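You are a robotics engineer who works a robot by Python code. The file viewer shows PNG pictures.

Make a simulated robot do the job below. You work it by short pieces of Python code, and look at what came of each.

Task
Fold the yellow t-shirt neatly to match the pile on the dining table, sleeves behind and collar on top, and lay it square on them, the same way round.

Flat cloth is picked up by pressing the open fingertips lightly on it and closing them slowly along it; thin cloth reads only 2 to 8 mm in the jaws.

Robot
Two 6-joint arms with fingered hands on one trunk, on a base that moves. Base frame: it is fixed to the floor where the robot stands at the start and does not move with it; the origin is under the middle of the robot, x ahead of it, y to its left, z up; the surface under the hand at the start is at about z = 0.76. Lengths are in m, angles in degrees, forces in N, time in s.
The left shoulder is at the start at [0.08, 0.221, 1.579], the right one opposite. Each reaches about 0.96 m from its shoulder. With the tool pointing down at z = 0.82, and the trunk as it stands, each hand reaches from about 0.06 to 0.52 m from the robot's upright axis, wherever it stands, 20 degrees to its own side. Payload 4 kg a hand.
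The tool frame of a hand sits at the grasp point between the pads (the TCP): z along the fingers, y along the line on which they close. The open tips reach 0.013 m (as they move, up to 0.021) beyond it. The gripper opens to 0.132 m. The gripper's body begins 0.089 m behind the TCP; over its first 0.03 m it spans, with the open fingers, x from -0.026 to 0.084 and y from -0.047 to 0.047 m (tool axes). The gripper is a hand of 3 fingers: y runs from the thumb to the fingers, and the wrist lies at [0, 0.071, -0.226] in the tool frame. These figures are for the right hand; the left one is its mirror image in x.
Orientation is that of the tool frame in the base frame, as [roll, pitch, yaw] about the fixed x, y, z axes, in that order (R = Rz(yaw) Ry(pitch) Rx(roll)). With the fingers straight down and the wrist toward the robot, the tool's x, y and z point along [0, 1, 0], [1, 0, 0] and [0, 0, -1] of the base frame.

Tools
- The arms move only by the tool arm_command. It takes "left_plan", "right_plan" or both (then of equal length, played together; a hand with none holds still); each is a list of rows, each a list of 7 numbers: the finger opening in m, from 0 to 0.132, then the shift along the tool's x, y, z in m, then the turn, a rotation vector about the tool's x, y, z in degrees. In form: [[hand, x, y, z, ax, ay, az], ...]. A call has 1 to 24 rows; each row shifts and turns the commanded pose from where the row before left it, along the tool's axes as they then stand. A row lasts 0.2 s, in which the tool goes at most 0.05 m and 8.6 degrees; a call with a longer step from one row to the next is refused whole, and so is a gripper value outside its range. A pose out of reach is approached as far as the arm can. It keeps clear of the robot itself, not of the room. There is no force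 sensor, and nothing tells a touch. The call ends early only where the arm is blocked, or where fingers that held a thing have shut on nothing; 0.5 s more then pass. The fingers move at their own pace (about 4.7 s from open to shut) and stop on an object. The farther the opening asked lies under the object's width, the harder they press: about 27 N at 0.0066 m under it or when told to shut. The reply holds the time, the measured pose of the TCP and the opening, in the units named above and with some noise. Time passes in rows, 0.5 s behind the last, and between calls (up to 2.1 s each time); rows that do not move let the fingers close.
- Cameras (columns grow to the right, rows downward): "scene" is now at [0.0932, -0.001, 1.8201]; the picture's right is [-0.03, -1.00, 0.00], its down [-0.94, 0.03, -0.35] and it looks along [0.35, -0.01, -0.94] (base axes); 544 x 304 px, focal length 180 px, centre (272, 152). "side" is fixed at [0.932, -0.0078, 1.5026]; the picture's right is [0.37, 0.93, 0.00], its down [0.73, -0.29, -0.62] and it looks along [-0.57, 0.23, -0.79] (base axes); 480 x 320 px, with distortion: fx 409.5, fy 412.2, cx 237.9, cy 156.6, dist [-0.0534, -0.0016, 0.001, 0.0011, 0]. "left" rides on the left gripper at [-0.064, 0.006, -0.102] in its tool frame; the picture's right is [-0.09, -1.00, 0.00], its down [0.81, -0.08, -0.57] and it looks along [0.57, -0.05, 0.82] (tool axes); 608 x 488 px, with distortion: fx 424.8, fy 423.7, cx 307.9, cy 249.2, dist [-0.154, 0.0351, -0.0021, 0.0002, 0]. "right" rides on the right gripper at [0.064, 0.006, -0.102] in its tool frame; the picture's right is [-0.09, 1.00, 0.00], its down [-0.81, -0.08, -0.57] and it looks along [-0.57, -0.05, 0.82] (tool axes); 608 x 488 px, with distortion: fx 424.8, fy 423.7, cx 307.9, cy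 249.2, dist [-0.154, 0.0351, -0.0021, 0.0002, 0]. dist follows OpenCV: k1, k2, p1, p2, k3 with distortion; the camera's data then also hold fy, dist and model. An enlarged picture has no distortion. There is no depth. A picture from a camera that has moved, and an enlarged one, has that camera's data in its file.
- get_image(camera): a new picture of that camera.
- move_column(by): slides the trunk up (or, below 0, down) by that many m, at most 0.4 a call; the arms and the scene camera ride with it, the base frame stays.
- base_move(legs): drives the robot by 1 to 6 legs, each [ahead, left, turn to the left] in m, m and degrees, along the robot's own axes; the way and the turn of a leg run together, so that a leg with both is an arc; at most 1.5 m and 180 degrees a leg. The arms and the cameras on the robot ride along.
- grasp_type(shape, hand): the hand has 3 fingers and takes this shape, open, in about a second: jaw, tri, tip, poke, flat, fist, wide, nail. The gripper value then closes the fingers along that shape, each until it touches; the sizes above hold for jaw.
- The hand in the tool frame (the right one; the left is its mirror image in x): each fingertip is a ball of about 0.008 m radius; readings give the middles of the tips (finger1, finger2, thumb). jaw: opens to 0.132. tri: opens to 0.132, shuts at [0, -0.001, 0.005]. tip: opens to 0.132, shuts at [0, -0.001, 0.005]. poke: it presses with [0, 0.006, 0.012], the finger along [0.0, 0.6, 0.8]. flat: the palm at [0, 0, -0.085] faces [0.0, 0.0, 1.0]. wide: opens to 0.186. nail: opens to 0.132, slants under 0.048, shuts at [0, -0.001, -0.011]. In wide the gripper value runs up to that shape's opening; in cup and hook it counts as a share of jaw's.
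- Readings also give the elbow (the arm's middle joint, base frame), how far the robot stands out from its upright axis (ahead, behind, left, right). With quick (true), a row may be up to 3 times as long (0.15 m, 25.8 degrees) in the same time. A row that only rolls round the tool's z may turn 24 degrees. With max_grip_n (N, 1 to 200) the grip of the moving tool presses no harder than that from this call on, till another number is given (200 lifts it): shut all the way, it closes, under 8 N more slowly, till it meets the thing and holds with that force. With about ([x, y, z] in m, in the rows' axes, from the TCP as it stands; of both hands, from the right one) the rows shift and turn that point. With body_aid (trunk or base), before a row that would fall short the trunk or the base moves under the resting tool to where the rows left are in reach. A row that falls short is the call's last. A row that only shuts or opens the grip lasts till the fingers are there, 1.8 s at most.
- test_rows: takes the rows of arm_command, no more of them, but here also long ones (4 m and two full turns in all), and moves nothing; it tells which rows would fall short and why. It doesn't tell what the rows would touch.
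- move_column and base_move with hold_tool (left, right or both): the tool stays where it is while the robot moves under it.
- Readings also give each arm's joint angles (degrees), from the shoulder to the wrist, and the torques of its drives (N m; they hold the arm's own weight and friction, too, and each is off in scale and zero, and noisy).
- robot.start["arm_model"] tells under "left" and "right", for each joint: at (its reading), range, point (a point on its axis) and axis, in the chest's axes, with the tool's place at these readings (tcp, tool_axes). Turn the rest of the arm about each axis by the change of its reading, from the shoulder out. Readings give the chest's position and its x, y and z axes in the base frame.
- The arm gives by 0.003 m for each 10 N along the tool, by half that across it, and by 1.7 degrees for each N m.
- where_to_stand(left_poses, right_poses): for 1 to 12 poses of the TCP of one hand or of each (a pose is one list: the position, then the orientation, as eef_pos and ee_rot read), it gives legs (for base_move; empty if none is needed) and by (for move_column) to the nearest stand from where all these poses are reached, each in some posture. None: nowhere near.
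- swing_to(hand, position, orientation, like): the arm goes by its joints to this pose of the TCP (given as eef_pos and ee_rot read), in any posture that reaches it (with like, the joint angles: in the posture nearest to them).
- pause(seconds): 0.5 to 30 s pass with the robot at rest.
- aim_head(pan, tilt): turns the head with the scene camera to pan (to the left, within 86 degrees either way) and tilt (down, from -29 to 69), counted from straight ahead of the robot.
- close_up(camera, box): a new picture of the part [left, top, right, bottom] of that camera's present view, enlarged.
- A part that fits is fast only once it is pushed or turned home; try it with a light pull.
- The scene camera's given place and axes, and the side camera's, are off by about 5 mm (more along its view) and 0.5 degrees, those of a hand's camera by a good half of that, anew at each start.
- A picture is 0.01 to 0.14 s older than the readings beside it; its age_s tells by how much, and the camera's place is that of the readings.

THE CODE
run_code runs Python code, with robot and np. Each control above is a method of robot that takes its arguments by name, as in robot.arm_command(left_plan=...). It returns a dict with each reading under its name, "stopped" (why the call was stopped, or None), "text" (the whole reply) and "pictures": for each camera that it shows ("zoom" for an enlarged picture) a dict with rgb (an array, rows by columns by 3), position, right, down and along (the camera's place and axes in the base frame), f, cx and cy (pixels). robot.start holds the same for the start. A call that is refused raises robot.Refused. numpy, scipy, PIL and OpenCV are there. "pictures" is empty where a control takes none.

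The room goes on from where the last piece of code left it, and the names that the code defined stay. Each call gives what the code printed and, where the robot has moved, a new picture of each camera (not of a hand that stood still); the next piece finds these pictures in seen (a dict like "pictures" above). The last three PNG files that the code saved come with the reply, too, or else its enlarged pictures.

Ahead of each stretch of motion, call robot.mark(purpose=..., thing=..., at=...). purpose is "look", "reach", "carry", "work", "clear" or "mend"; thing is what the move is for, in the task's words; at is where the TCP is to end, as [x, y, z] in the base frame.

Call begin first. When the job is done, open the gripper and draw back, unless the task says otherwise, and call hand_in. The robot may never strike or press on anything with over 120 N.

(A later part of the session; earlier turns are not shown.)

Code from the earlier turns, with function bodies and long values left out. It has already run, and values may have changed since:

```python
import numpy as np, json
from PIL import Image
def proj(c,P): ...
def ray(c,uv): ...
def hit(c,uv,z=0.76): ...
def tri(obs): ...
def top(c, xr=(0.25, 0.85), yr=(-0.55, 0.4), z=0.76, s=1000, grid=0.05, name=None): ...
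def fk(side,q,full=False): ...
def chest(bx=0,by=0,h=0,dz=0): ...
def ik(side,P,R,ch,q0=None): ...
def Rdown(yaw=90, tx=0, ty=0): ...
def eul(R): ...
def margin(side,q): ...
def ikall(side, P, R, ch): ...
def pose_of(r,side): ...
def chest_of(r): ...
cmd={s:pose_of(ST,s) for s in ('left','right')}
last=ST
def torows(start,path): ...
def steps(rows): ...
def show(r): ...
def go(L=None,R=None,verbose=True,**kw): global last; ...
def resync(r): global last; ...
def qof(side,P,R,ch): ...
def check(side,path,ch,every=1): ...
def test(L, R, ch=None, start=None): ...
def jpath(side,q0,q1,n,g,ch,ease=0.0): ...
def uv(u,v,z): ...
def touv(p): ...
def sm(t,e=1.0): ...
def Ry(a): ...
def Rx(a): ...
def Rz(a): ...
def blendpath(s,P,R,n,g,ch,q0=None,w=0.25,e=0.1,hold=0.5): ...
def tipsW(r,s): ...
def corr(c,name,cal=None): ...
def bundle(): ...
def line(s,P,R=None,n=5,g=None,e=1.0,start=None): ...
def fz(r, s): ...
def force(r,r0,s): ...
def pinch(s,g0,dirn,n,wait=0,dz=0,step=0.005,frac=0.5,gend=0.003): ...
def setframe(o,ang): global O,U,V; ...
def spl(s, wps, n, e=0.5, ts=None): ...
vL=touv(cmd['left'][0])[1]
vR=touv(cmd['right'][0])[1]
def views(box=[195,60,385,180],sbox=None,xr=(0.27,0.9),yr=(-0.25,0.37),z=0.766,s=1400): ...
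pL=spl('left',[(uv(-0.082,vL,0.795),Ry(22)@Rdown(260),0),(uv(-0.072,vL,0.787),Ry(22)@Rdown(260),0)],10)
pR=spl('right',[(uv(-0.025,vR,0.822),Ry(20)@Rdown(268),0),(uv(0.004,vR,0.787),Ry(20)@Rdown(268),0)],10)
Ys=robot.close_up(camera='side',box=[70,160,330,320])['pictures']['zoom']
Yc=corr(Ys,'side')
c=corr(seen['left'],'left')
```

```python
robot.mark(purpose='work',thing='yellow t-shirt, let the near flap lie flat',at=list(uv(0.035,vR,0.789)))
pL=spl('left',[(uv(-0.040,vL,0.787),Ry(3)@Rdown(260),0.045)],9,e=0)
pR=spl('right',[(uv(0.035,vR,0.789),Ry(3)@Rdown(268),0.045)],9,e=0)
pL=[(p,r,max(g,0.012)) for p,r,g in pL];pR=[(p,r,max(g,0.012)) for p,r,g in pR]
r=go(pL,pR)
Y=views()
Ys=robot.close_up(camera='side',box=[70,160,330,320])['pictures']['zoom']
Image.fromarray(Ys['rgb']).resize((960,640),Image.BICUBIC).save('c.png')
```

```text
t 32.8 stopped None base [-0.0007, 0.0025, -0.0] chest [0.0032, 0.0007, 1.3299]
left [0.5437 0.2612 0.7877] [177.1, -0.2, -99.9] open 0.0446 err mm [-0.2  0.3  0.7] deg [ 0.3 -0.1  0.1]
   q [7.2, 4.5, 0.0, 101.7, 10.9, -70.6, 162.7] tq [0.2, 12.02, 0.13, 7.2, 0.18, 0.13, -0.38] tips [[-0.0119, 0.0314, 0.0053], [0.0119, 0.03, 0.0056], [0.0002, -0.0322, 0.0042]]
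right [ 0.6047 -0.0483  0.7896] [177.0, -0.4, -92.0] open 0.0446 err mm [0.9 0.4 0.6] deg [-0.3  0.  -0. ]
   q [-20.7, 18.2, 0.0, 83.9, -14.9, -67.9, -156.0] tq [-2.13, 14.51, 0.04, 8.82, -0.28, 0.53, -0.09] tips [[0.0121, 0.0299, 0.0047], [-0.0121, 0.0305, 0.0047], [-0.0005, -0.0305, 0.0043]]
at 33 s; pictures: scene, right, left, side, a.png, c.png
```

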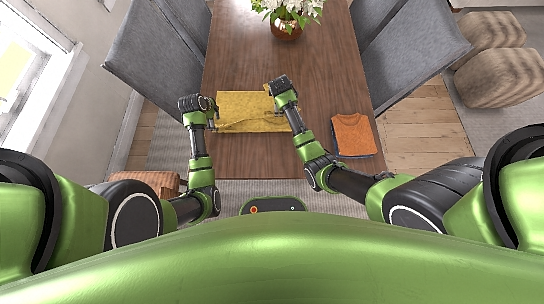

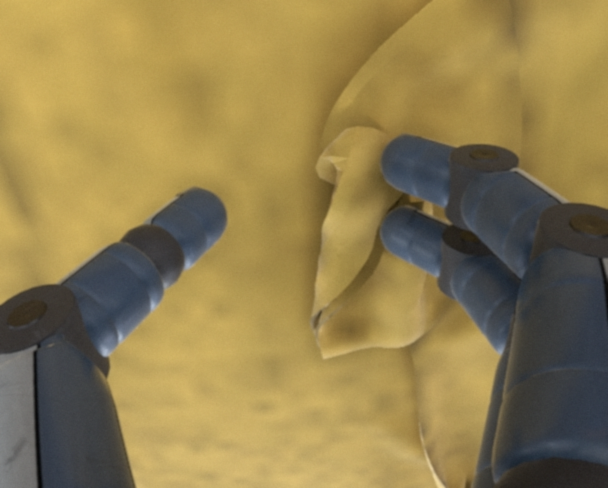

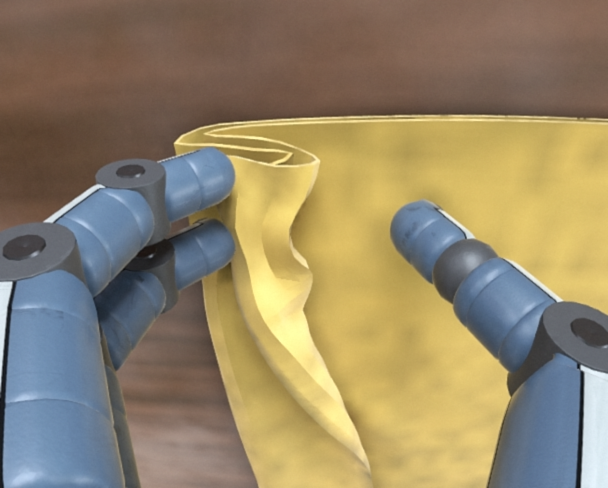

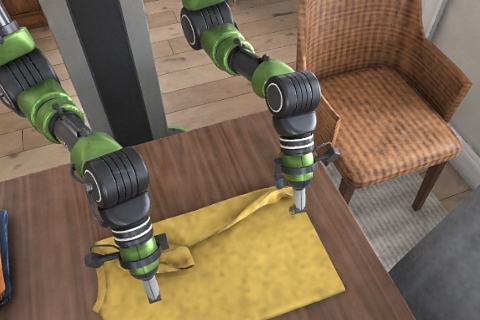

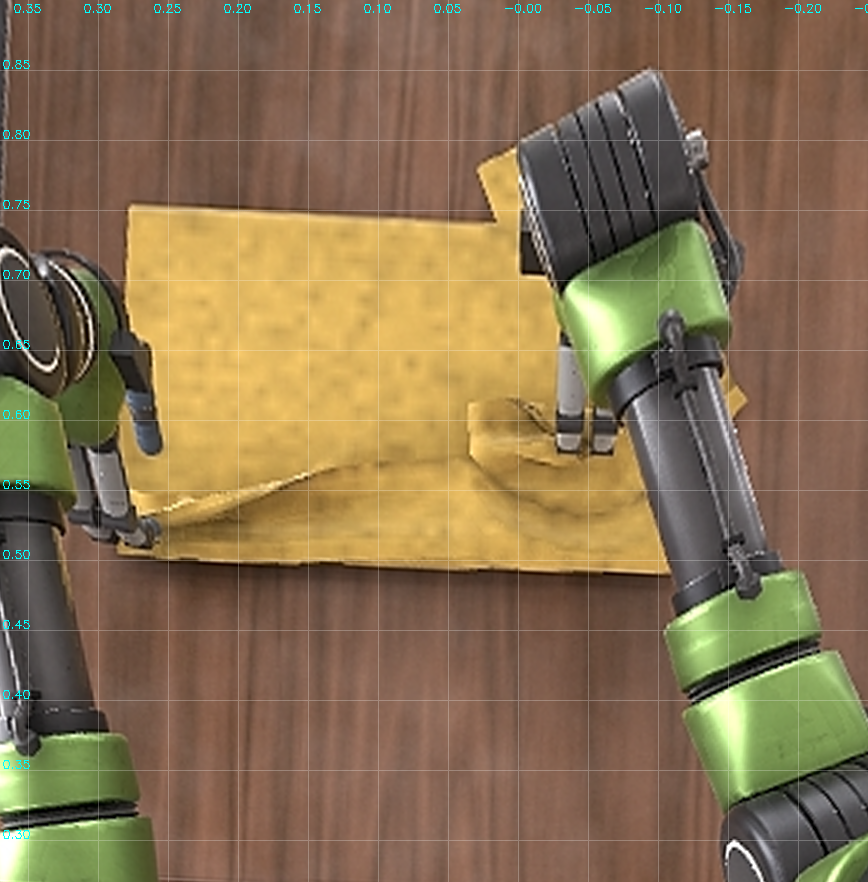

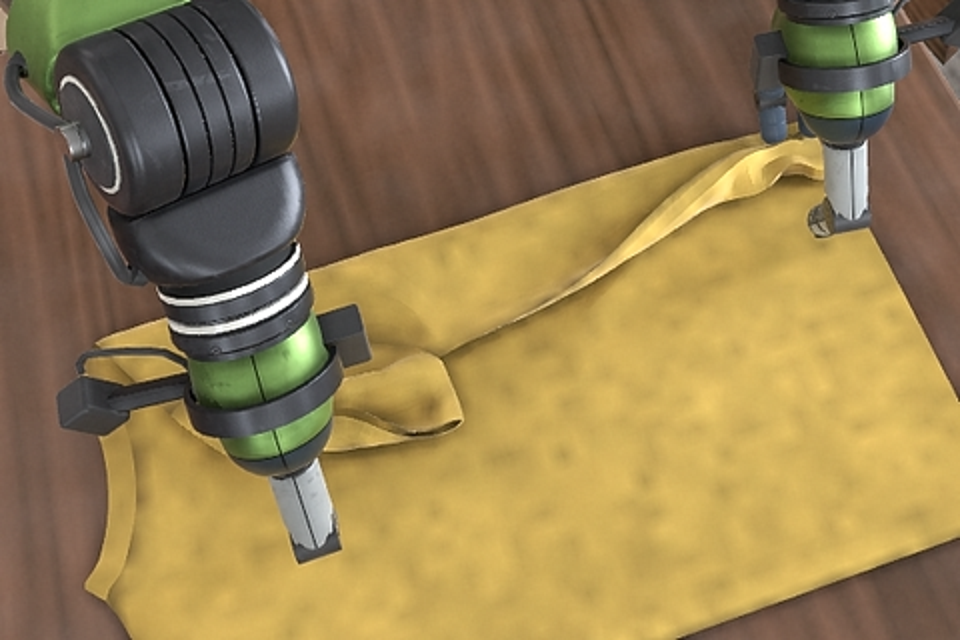

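```python
robot.mark(purpose='work',thing='yellow t-shirt, brush the turned-back corners flat',at=list(uv(0.075,vR,0.789)))
pL=spl('left',[(uv(-0.005,vL,0.7875),Rdown(260),0.045)],7,e=0.3)
pR=spl('right',[(uv(0.075,vR,0.788),Rdown(268),0.045)],7,e=0.3)
r=go(pL,pR)
Y=views()
```

```text
t 34.7 stopped None base [-0.0007, 0.0025, -0.0] chest [0.0036, 0.0007, 1.3299]
left [0.5789 0.2588 0.788 ] [-180.0, 0.1, -99.9] open 0.0449 err mm [ 0.  -0.4  0.5] deg [ 0.1 -0.   0.1]
   q [6.6, 7.9, 0.0, 97.1, 11.3, -66.4, 162.6] tq [-0.26, 14.01, -0.19, 6.39, 0.16, 0.12, -0.28] tips [[-0.0119, 0.0314, 0.0053], [0.012, 0.0306, 0.0054], [0.0002, -0.0322, 0.0042]]
right [ 0.6443 -0.0508  0.788 ] [179.7, -0.2, -92.0] open 0.0446 err mm [ 0.5 -0.1  0. ] deg [-0.2  0.3 -0. ]
   q [-19.3, 22.4, 0.0, 76.9, -15.4, -62.4, -156.1] tq [-1.83, 16.59, 0.11, 8.33, -0.19, 0.56, -0.13] tips [[0.0118, 0.0309, 0.0058], [-0.0121, 0.0305, 0.0047], [-0.0005, -0.0305, 0.0043]]
at 35 s; pictures: scene, right, left, side, a.png
```

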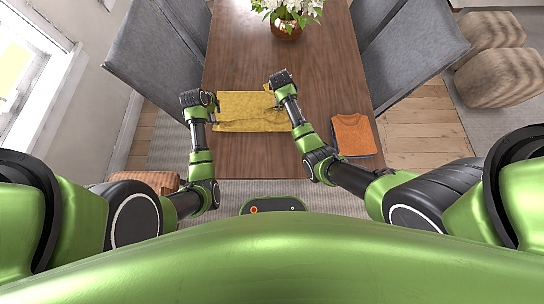

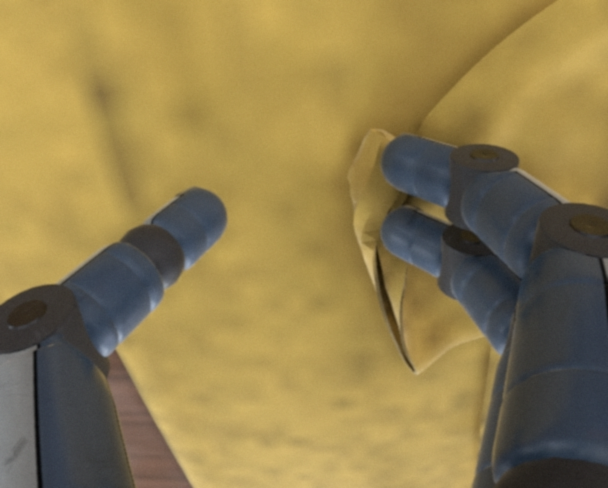

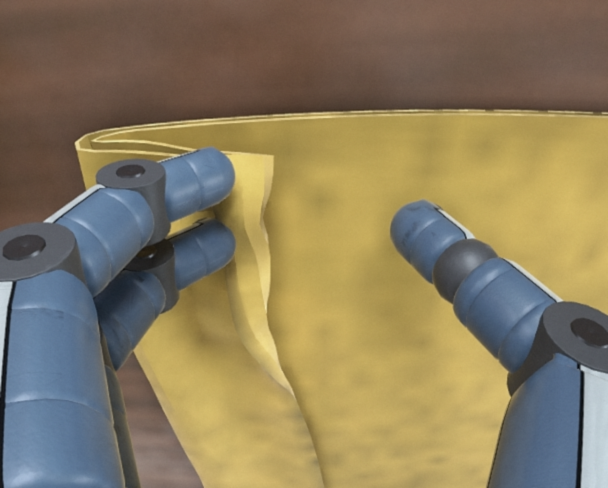

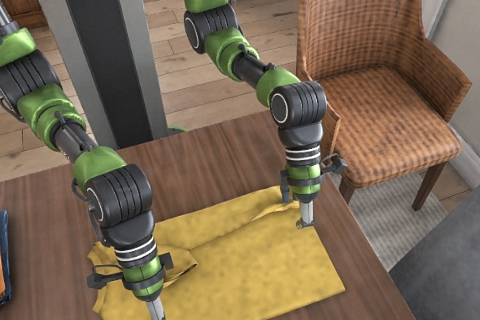

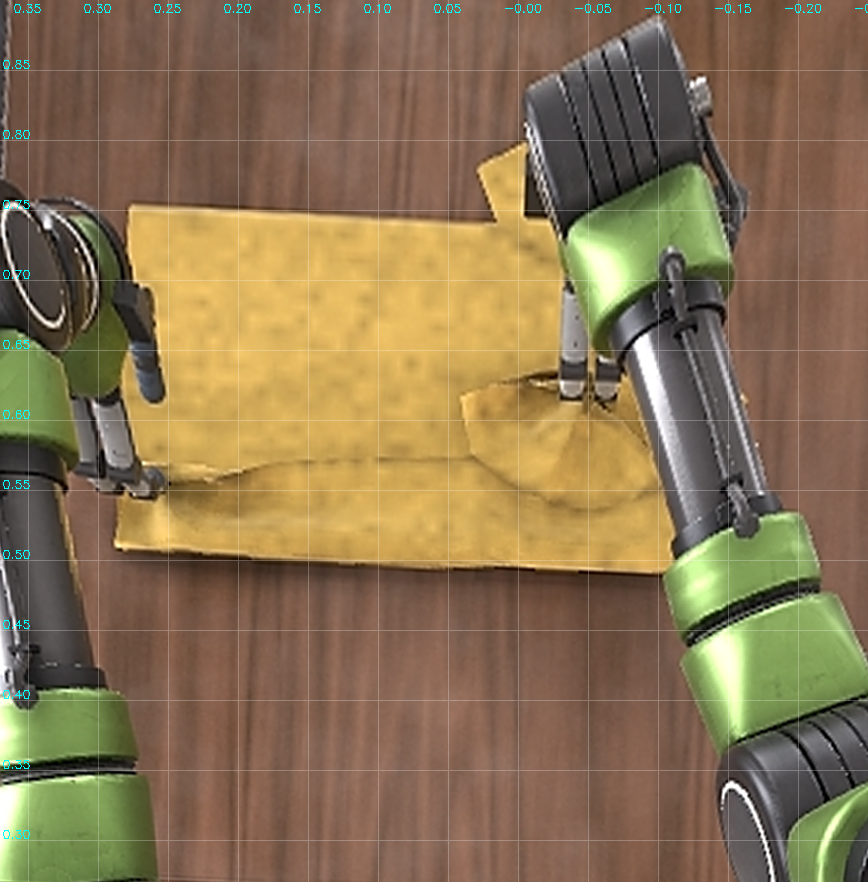

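```python
robot.mark(purpose='clear',thing='yellow t-shirt, finish the stroke and lift off',at=list(uv(0.135,vR,0.83)))
pL=spl('left',[(uv(0.018,vL,0.7895),Rdown(260),0.045),(uv(0.04,vL,0.835),Rdown(260),0.045)],9,e=0.3,ts=[0.55,1])
pR=spl('right',[(uv(0.108,vR,0.789),Rdown(268),0.045),(uv(0.125,vR,0.835),Rdown(268),0.045)],9,e=0.3,ts=[0.6,1])
print(min(qof('left',p,r,chest_of(last))[1] for p,r,g in pL),min(qof('right',p,r,chest_of(last))[1] for p,r,g in pR))
r=go(pL,pR)
Y=views()
```

```text
7.53050287303904 12.903609130418317
t 37.0 stopped None base [-0.0007, 0.0025, -0.0] chest [0.004, 0.0008, 1.3299]
left [0.6241 0.2565 0.8351] [-180.0, 0.1, -99.9] open 0.0449 err mm [ 0.3 -0.5  0.1] deg [ 0.1 -0.   0.1]
   q [5.7, 15.9, 0.0, 94.3, 10.4, -71.4, 164.6] tq [-1.11, 16.39, -0.29, 6.88, 0.09, -0.02, -0.12] tips [[-0.0119, 0.0314, 0.0053], [0.012, 0.0306, 0.0054], [0.0002, -0.0322, 0.0042]]
right [ 0.6942 -0.0529  0.8351] [179.7, -0.2, -92.0] open 0.0446 err mm [0.5 0.2 0.1] deg [-0.2  0.3 -0. ]
   q [-17.5, 30.9, 0.0, 71.3, -13.8, -64.6, -158.9] tq [-2.39, 18.98, 0.02, 8.69, -0.23, 0.37, -0.04] tips [[0.0118, 0.0309, 0.0058], [-0.0121, 0.0305, 0.0047], [-0.0005, -0.0305, 0.0043]]
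at 37 s; pictures: scene, right, left, side, a.png
```

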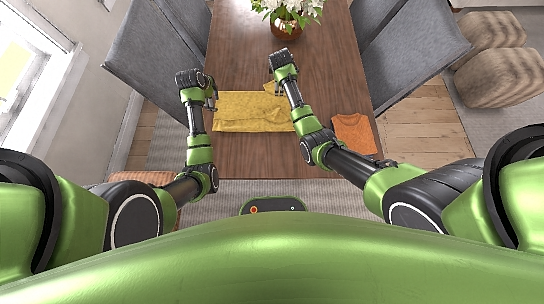

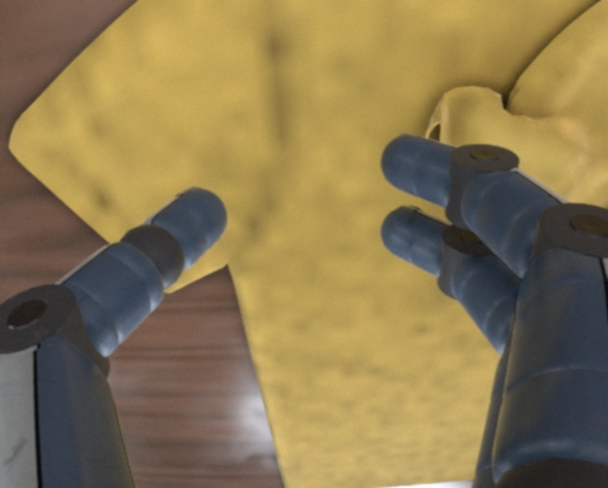

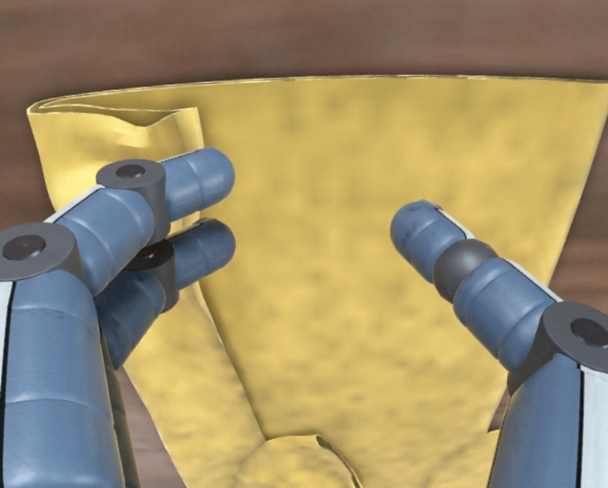

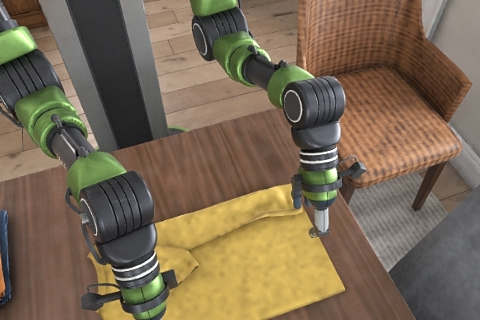

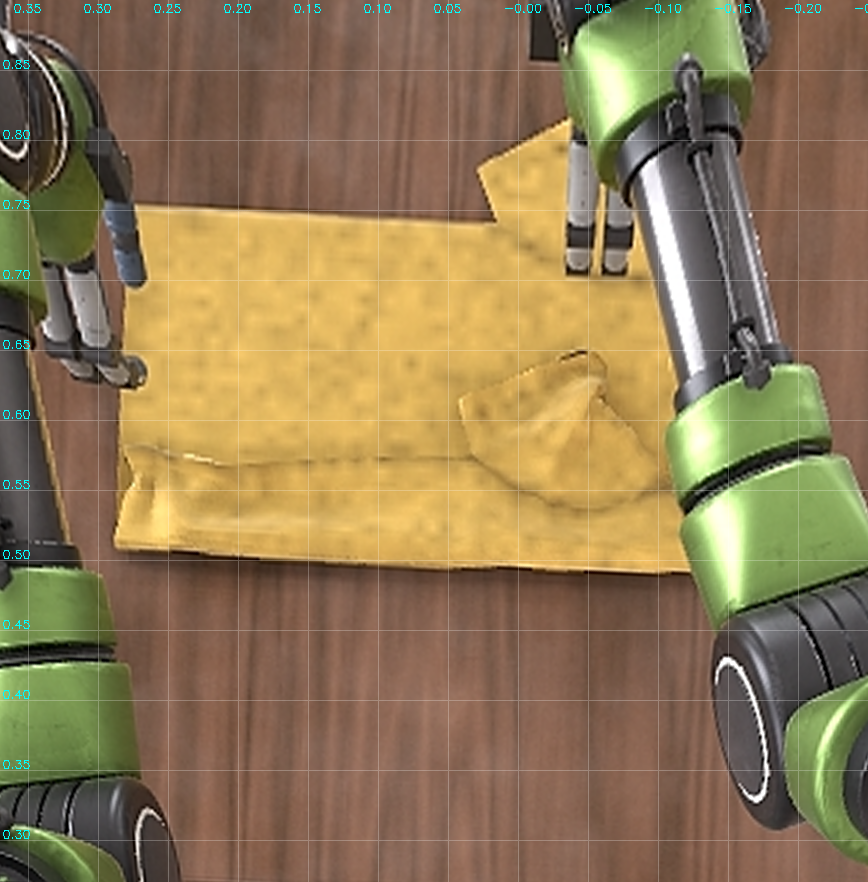

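```python
robot.mark(purpose='reach',thing='yellow t-shirt, far hem corner and far sleeve',at=[0.804,-0.053,0.835])
r=robot.base_move(legs=[[0.11,0,0]]);resync(r);show(r)
```

```text
t 39.2 stopped None base [0.1089, -0.0011, 0.0] chest [0.1137, 0.0008, 1.3299]
left [0.7334 0.2575 0.8349] [-180.0, 0.1, -99.8] open 0.0449 err mm [0. 0. 0.] deg [0. 0. 0.]
   q [5.6, 15.9, 0.0, 94.3, 10.3, -71.3, 164.6] tq [0.11, 16.2, -0.14, 6.34, 0.11, 0.13, -0.28] tips [[-0.0119, 0.0314, 0.0053], [0.012, 0.0306, 0.0054], [0.0002, -0.0322, 0.0042]]
right [ 0.804  -0.0514  0.835 ] [179.7, -0.2, -91.9] open 0.0446 err mm [0. 0. 0.] deg [0. 0. 0.]
   q [-17.5, 31.0, 0.0, 71.2, -13.9, -64.6, -158.9] tq [-1.8, 19.25, 0.09, 8.45, -0.13, 0.58, -0.08] tips [[0.0118, 0.0309, 0.0058], [-0.0121, 0.0305, 0.0047], [-0.0005, -0.0305, 0.0043]]
at 39 s; pictures: scene, right, left, side
```

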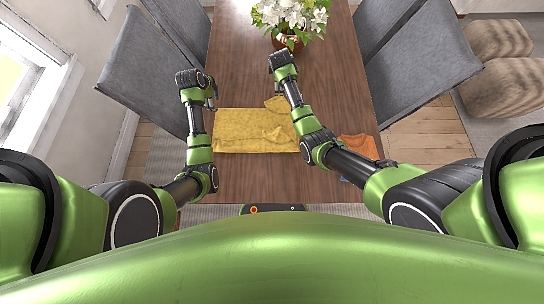

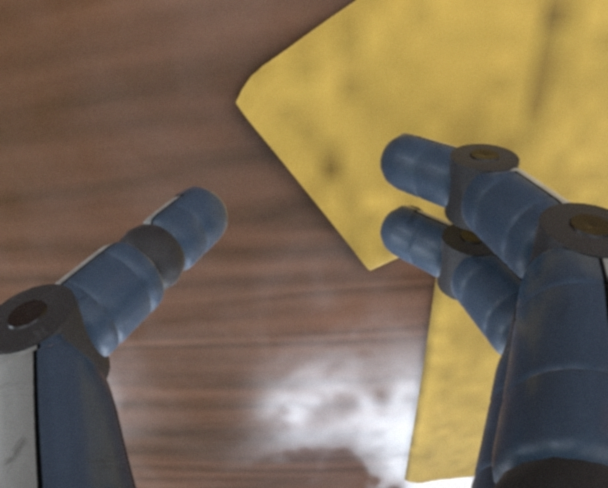

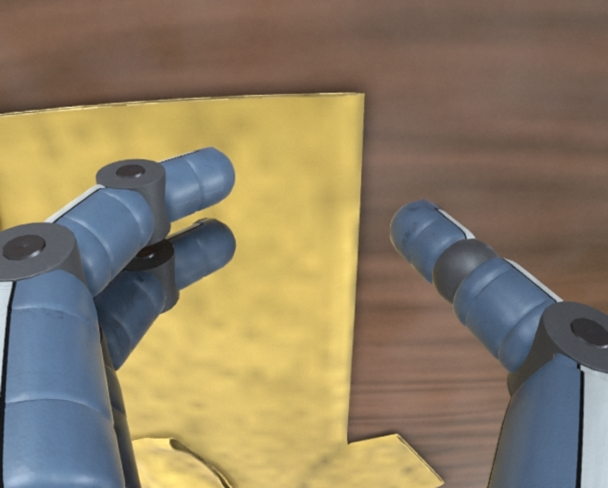

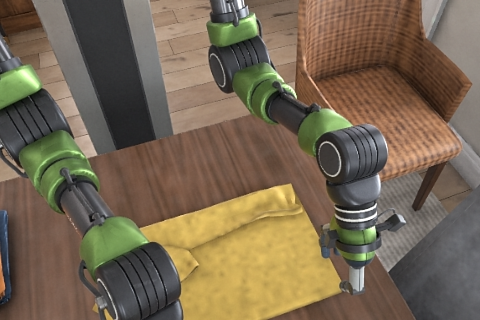

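```python
cL=corr(seen['left'],'left');cR=corr(seen['right'],'right')
for n,c,p in [('hem f',cL,(364,94)),('pit f',cL,(347,443)),('cuff f',cL,(398,434)),('tip',cR,(236,103)),('tip2',cR,(250,77)),('top',cR,(355,0)),('cuff',cR,(369,270))]:
    h=hit(c,p,0.766);print(n,h,touv(h))
top(cL,xr=(0.5,0.9),yr=(-0.2,0.35),z=0.766,s=1500,name='a.png');top(cR,xr=(0.5,0.9),yr=(-0.2,0.35),z=0.766,s=1500,name='b.png');
```

```text
hem f [0.7558 0.2755 0.766 ] [ 0.1709 -0.0014]
pit f [0.7425 0.0185 0.766 ] [0.1702 0.256 ]
cuff f [0.7809 0.0275 0.766 ] [0.2081 0.2452]
tip [ 0.83   -0.0674  0.766 ] [0.2618 0.3375]
tip2 [ 0.8222 -0.0771  0.766 ] [0.2545 0.3476]
top [ 0.7784 -0.1006  0.766 ] [0.2118 0.3732]
cuff [0.7792 0.0272 0.766 ] [0.2064 0.2455]
at 39 s; pictures: a.png, b.png
```

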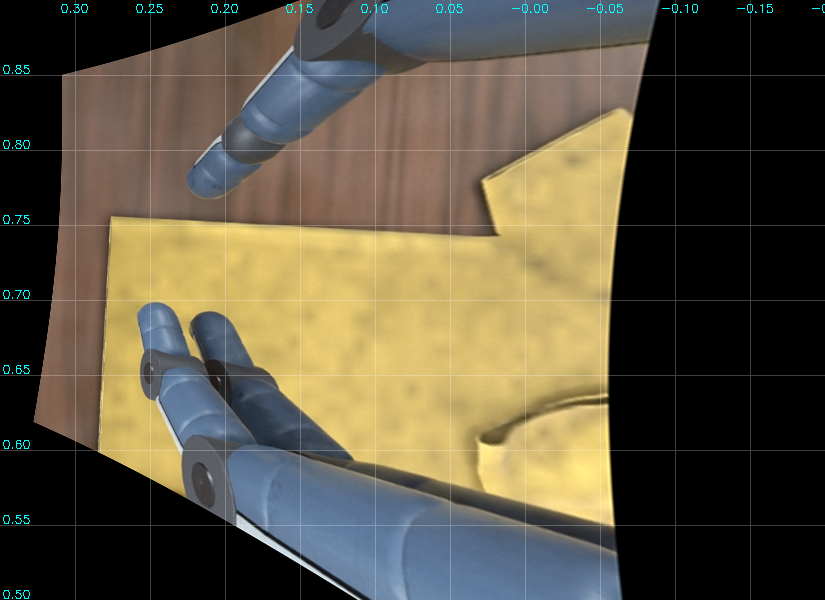

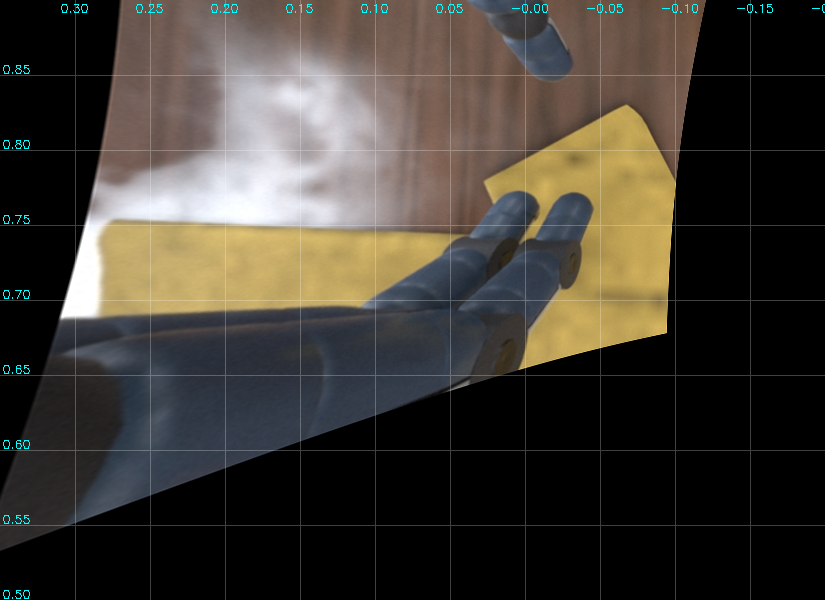

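```python
setframe([0.589,0.2825],3.2)
gL=uv(0.141,0.022,0.7737);gR=np.array([0.800,-0.062,0.7737])
RL=Ry(1.5)@Rdown(260);RR=Ry(1.5)@Rdown(267)
up=np.array([0,0,0.012])
pL=spl('left',[(gL+up,RL,0.030),(gL,RL,0.030)],9,e=0.6,ts=[0.62,1]);pR=spl('right',[(gR+up,RR,0.030),(gR,RR,0.030)],9,e=0.6,ts=[0.62,1])
pL=[(p,r,0.030) for p,r,g in pL];pR=[(p,r,0.030) for p,r,g in pR]
def pinch2(p0,R,g0,dirn,n,frac=0.65,step=0.0055,dz=0,gend=0.0):
    d=np.r_[dirn[:2],0]/np.linalg.norm(dirn[:2]);out=[]
    for i in range(1,n+1):
        g=max(0,g0-step*i)
        if g<0.003: g=0
        t=g0-max(g,gend);out.append((p0+d*t*frac+[0,0,dz*t/(g0-gend)],R,g))
    return out
pL+=[pL[-1]]+pinch2(gL,RL,0.030,RL[:,1],8,frac=0.55);pR+=[pR[-1]]+pinch2(gR,RR,0.030,RR[:,1],8,frac=0.55)
print(min(qof('left',p,r,chest_of(last))[1] for p,r,g in pL),min(qof('right',p,r,chest_of(last))[1] for p,r,g in pR))
robot.mark(purpose='reach',thing='yellow t-shirt, pinch far hem corner and far sleeve',at=list(pR[-1][0]))
r=go(pL,pR)
Y=views(box=[190,85,380,195])
```

```text
7.447186525027519 13.0985097994365
t 43.2 stopped None base [0.1089, -0.0011, 0.0] chest [0.1136, 0.0007, 1.3299]
left [0.7129 0.2555 0.7738] [178.5, -0.2, -99.8] open 0.0108 err mm [ 0.6 -0.   0.1] deg [0.1 0.  0.2]
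   q [5.6, 12.2, 0.0, 89.4, 10.7, -64.3, 163.2] tq [0.14, 15.04, -0.4, 5.62, 0.09, -0.13, -0.16] tips [[-0.0119, 0.0069, 0.0032], [0.0117, 0.0073, 0.0014], [-0.0001, -0.0039, -0.0014]]
right [ 0.7835 -0.0614  0.7741] [178.6, -0.3, -92.9] open 0.0077 err mm [-0.  -0.3  0.4] deg [-0.2 -0.1  0.1]
   q [-17.1, 27.4, 0.0, 67.0, -14.8, -58.4, -156.3] tq [-1.73, 16.74, -0.07, 8.01, -0.21, 0.31, -0.13] tips [[0.0116, 0.0061, 0.0035], [-0.0119, 0.0071, 0.0031], [-0.0002, -0.0028, -0.001]]
at 43 s; pictures: scene, right, left, side, a.png
```

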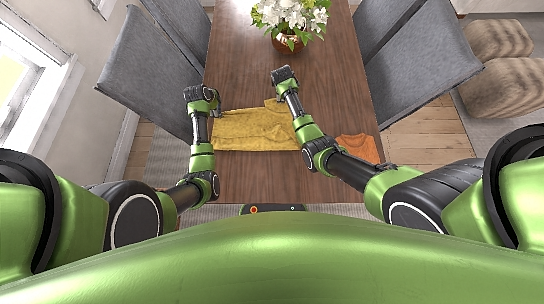

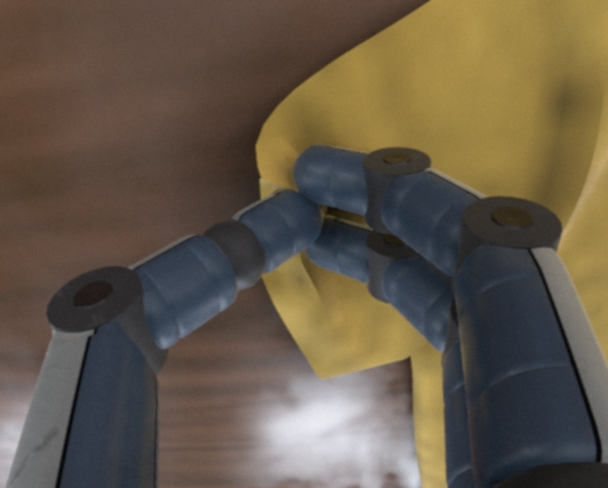

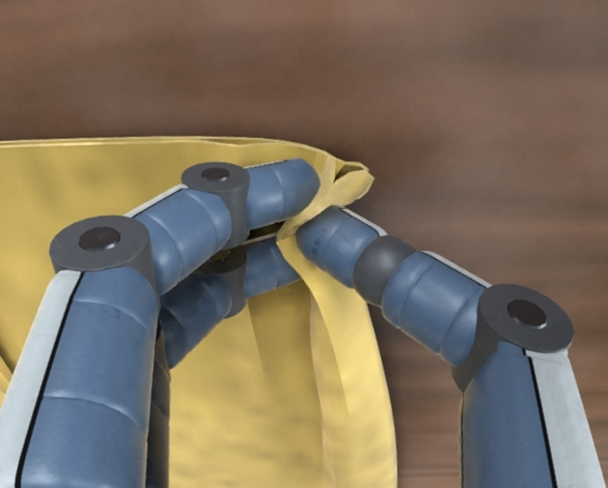

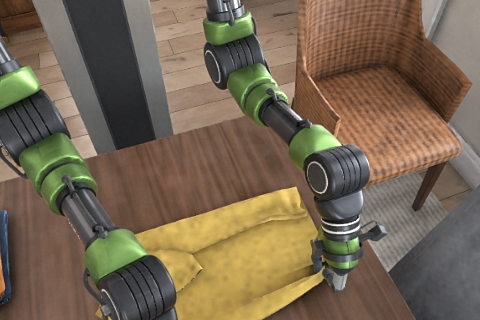

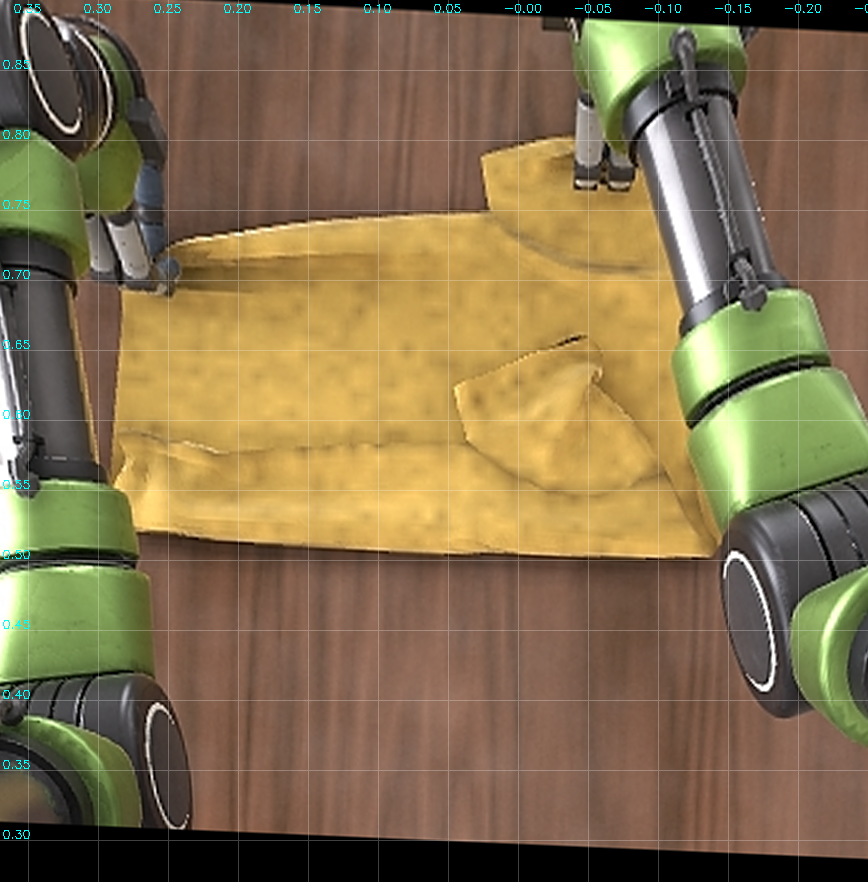

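```python
Ya=robot.close_up(camera='left',box=[230,120,410,290])['pictures']['zoom']
Yb=robot.close_up(camera='right',box=[230,120,410,290])['pictures']['zoom']
g=np.clip((Yb['rgb']/255.)**0.6*255,0,255).astype(np.uint8)
Image.fromarray(np.hstack([Ya['rgb'],g])).save('b.png')
```

```text
at 43 s; pictures: b.png
```

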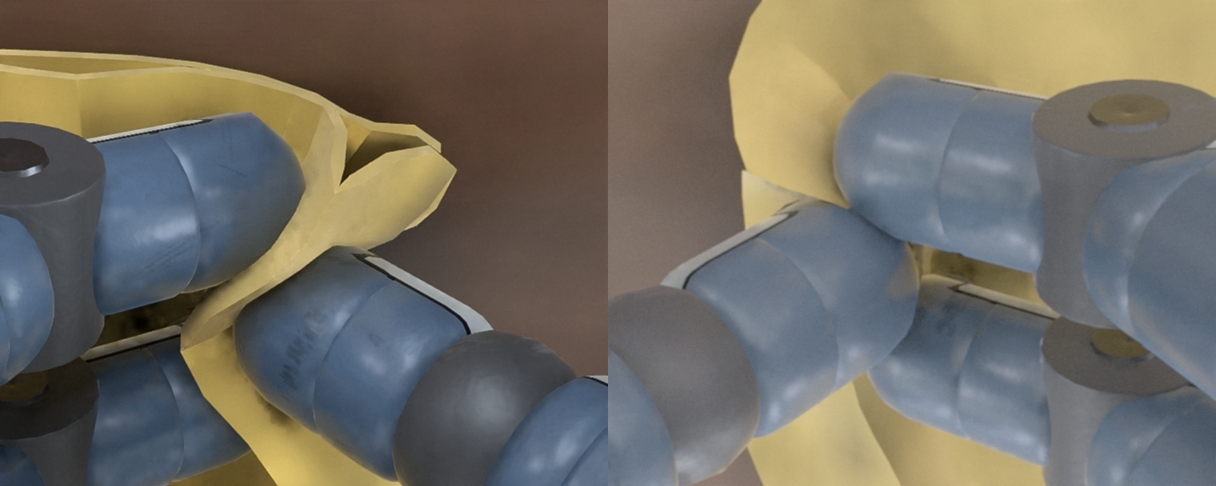

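```python
robot.mark(purpose='work',thing='yellow t-shirt, start lifting the far sleeve',at=list(cmd['right'][0]+[-0.006,0,0.025]))
r=go(None,line('right',cmd['right'][0]+[-0.006,0,0.025],n=4))
```

```text
t 44.5 stopped None base [0.1089, -0.0011, 0.0] chest [0.1137, 0.0006, 1.3299]
left [0.713  0.2554 0.7738] [178.5, -0.2, -99.8] open 0.0103 err mm [ 0.7 -0.1  0.1] deg [0.1 0.  0.2]
   q [5.6, 12.2, 0.0, 89.4, 10.7, -64.3, 163.2] tq [-0.36, 13.44, -0.39, 6.18, 0.07, -0.13, -0.19] tips [[-0.0119, 0.0069, 0.0032], [0.0117, 0.0073, 0.0014], [-0.0001, -0.0039, -0.0014]]
right [ 0.7774 -0.0615  0.7985] [178.6, -0.3, -92.9] open 0.0058 err mm [-0.1 -0.4 -0.2] deg [-0.2 -0.1  0.1]
   q [-17.3, 26.4, 0.0, 72.7, -14.3, -63.0, -157.4] tq [-2.08, 17.31, 0.0, 8.89, -0.1, 0.37, -0.15] tips [[0.0116, 0.0061, 0.0035], [-0.0126, 0.0064, 0.0039], [-0.0002, -0.0028, -0.001]]
at 44 s; pictures: scene, right, side
```

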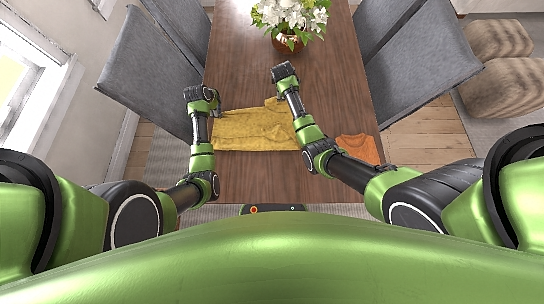

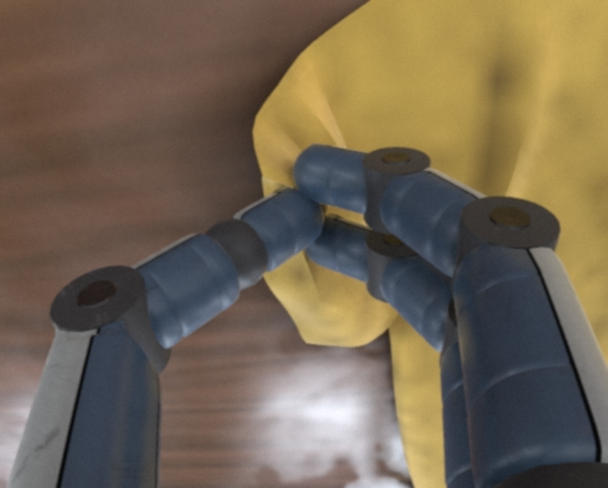

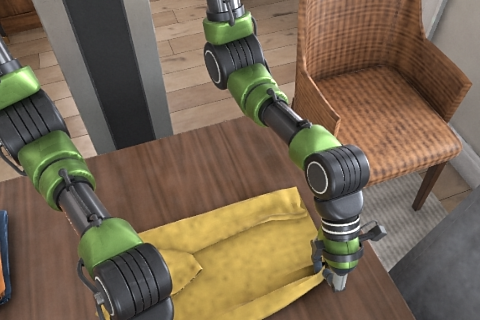

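```python
setframe([0.601,0.2830],3.3)
print(touv(cmd['left'][0]),touv(cmd['right'][0]))
vL=0.0215;vR=touv(cmd['right'][0])[1]+0.003
robot.mark(purpose='work',thing='yellow t-shirt, fold the far side over',at=list(uv(0.003,vR,0.792)))
pL=spl('left',[(uv(0.112,vL,0.793),Ry(-4)@Rdown(260),0),(uv(0.102,vL,0.805),Ry(-12)@Rdown(260),0),(uv(0.086,vL,0.802),Ry(-20)@Rdown(260),0),(uv(0.076,vL,0.789),Ry(-22)@Rdown(260),0)],20)
pR=spl('right',[(uv(0.165,vR,0.845),Ry(-4)@Rdown(267),0),(uv(0.105,vR,0.875),Ry(-12)@Rdown(267),0),(uv(0.04,vR,0.848),Ry(-20)@Rdown(267),0),(uv(0.003,vR,0.794),Ry(-22)@Rdown(267),0)],20)
print(min(qof('left',p,r,chest_of(last))[1] for p,r,g in pL),min(qof('right',p,r,chest_of(last))[1] for p,r,g in pR))
r=go(pL,pR)
Y=views(box=[190,85,380,195])
Ys=robot.close_up(camera='side',box=[70,160,330,320])['pictures']['zoom']
Image.fromarray(Ys['rgb']).resize((960,640),Image.BICUBIC).save('c.png')
```

```text
[0.1127 0.021 ] [0.196  0.3334]
9.03939719307732 14.067567864377622
t 49.0 stopped None base [0.1089, -0.0011, 0.0] chest [0.1119, 0.0004, 1.3299]
left [0.6756 0.2573 0.7893] [-158.5, 3.7, -99.2] open 0.0101 err mm [-0.   0.1  0.3] deg [0.  0.2 0.1]
   q [8.0, -6.4, 0.0, 106.1, 20.8, -40.8, 152.3] tq [0.23, 8.98, -0.1, 6.61, 0.18, 0.36, -0.31] tips [[-0.0119, 0.0069, 0.0032], [0.0117, 0.0073, 0.0014], [-0.0001, -0.0039, -0.0014]]
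right [ 0.5849 -0.0532  0.7941] [-158.2, 1.1, -92.8] open 0.0055 err mm [ 0.3 -0.2  0.1] deg [-0.   0.2 -0. ]
   q [-34.9, -12.8, 0.0, 112.8, -42.3, -52.3, -130.0] tq [-1.84, 4.38, 0.01, 8.57, -0.46, 0.53, -0.14] tips [[0.0116, 0.0061, 0.0035], [-0.0126, 0.0064, 0.0039], [-0.0002, -0.0028, -0.001]]
at 49 s; pictures: scene, right, left, side, a.png, c.png
```

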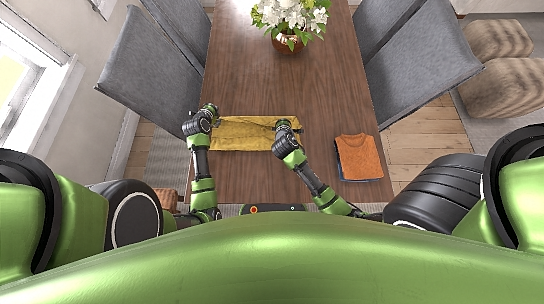

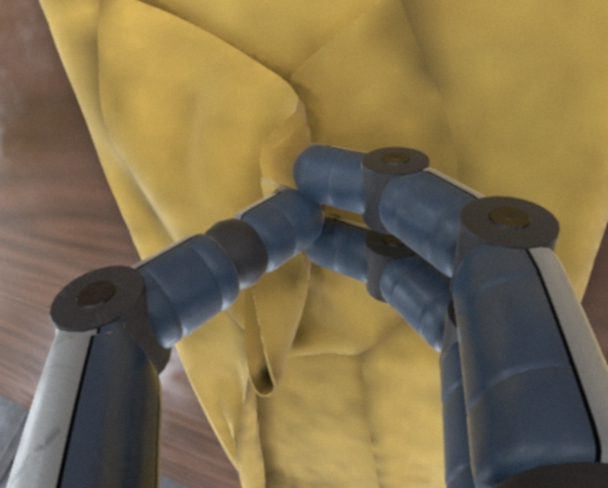

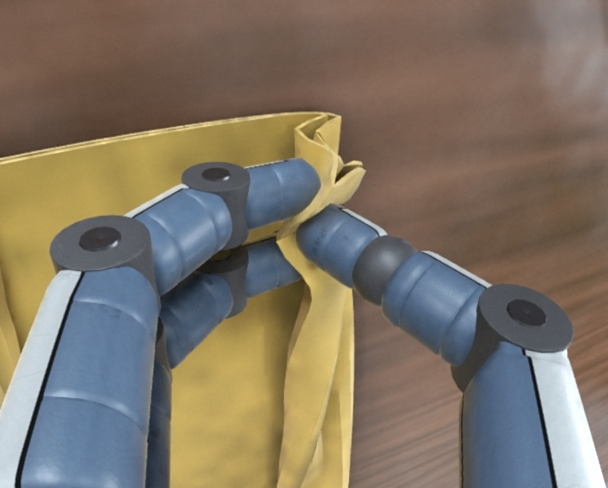

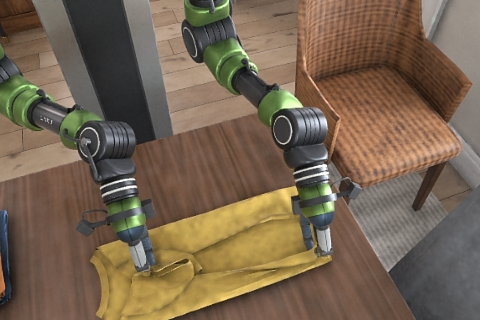

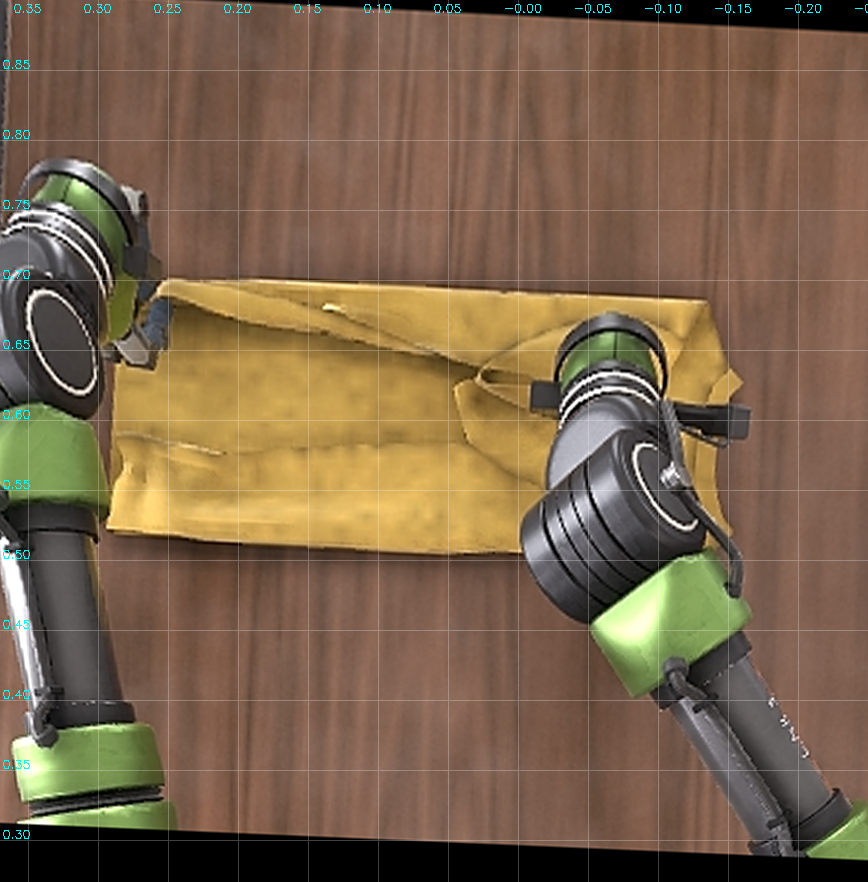

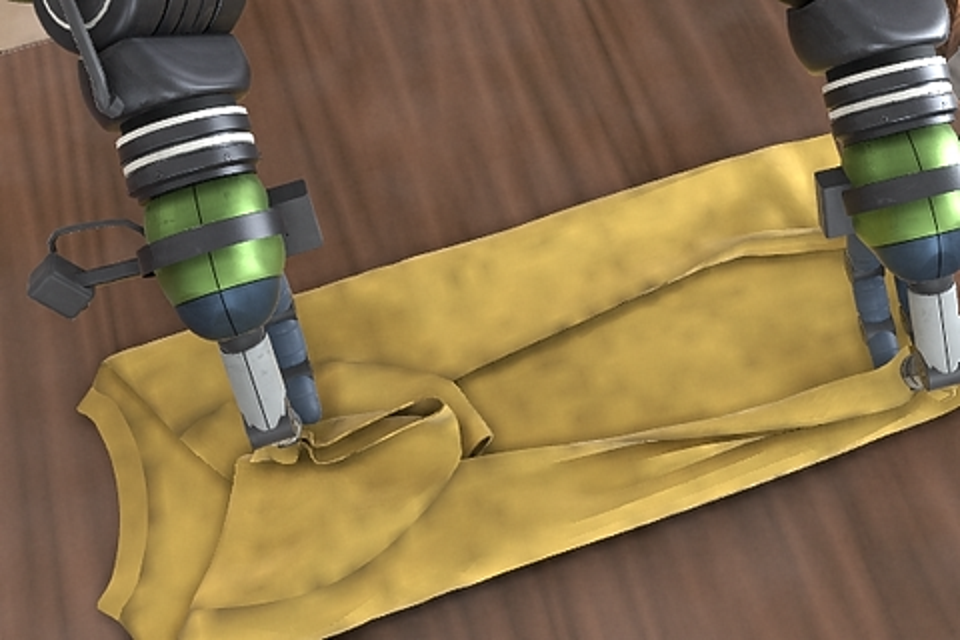

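```python
Yc=corr(Ys,'side')
for n,p in [('near sh',(105,360)),('near mid',(330,283)),('near 2',(560,206)),('near hem',(825,135)),('col n',(77,407)),('col f',(97,604)),('far',(335,636)),('far',(600,537)),('far',(800,467)),('far hem',(955,408))]:
    h=hit(Yc,np.array(p)/2,0.766 if 'col' in n else 0.769);print(n,h,touv(h))
c=corr(seen['right'],'right')
for p in [(41,2),(95,145),(136,262),(200,400),(236,470)]: print(p,touv(hit(c,p,0.769)))
c=corr(seen['left'],'left')
for p in [(341,117),(353,300),(349,480)]: print(p,touv(hit(c,p,0.769)))
top(corr(Y,'scene'),xr=(0.45,0.75),yr=(-0.2,0.32),z=0.769,s=2000,grid=0.025,name='a.png');
top(Yc,xr=(0.45,0.75),yr=(-0.2,0.32),z=0.769,s=2000,grid=0.025,name='b.png');
```

```text
near sh [ 0.4986 -0.1336  0.769 ] [-0.0783  0.4218]
near mid [ 0.4988 -0.0096  0.769 ] [-0.0852  0.298 ]
near 2 [0.5001 0.1261 0.769 ] [-0.0917  0.1624]
near hem [0.5132 0.2896 0.769 ] [-0.0881 -0.0016]
col n [ 0.5183 -0.1524  0.766 ] [-0.0575  0.4395]
col f [ 0.6245 -0.16    0.766 ] [0.049  0.4409]
far [ 0.6833 -0.0566  0.769 ] [0.1017 0.3343]
far [0.6865 0.0777 0.769 ] [0.0972 0.2   ]
far [0.6914 0.1855 0.769 ] [0.0958 0.0921]
far hem [0.693  0.2749 0.769 ] [0.0924 0.0028]
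(41, 2) [0.1135 0.3995]
(95, 145) [0.1109 0.3408]
(136, 262) [0.114 0.275]
(200, 400) [0.1103 0.1514]
(236, 470) [0.1062 0.0436]
(341, 117) [ 0.0942 -0.0027]
(353, 300) [0.1005 0.0728]
(349, 480) [0.104  0.2286]
at 49 s; pictures: a.png, b.png
```

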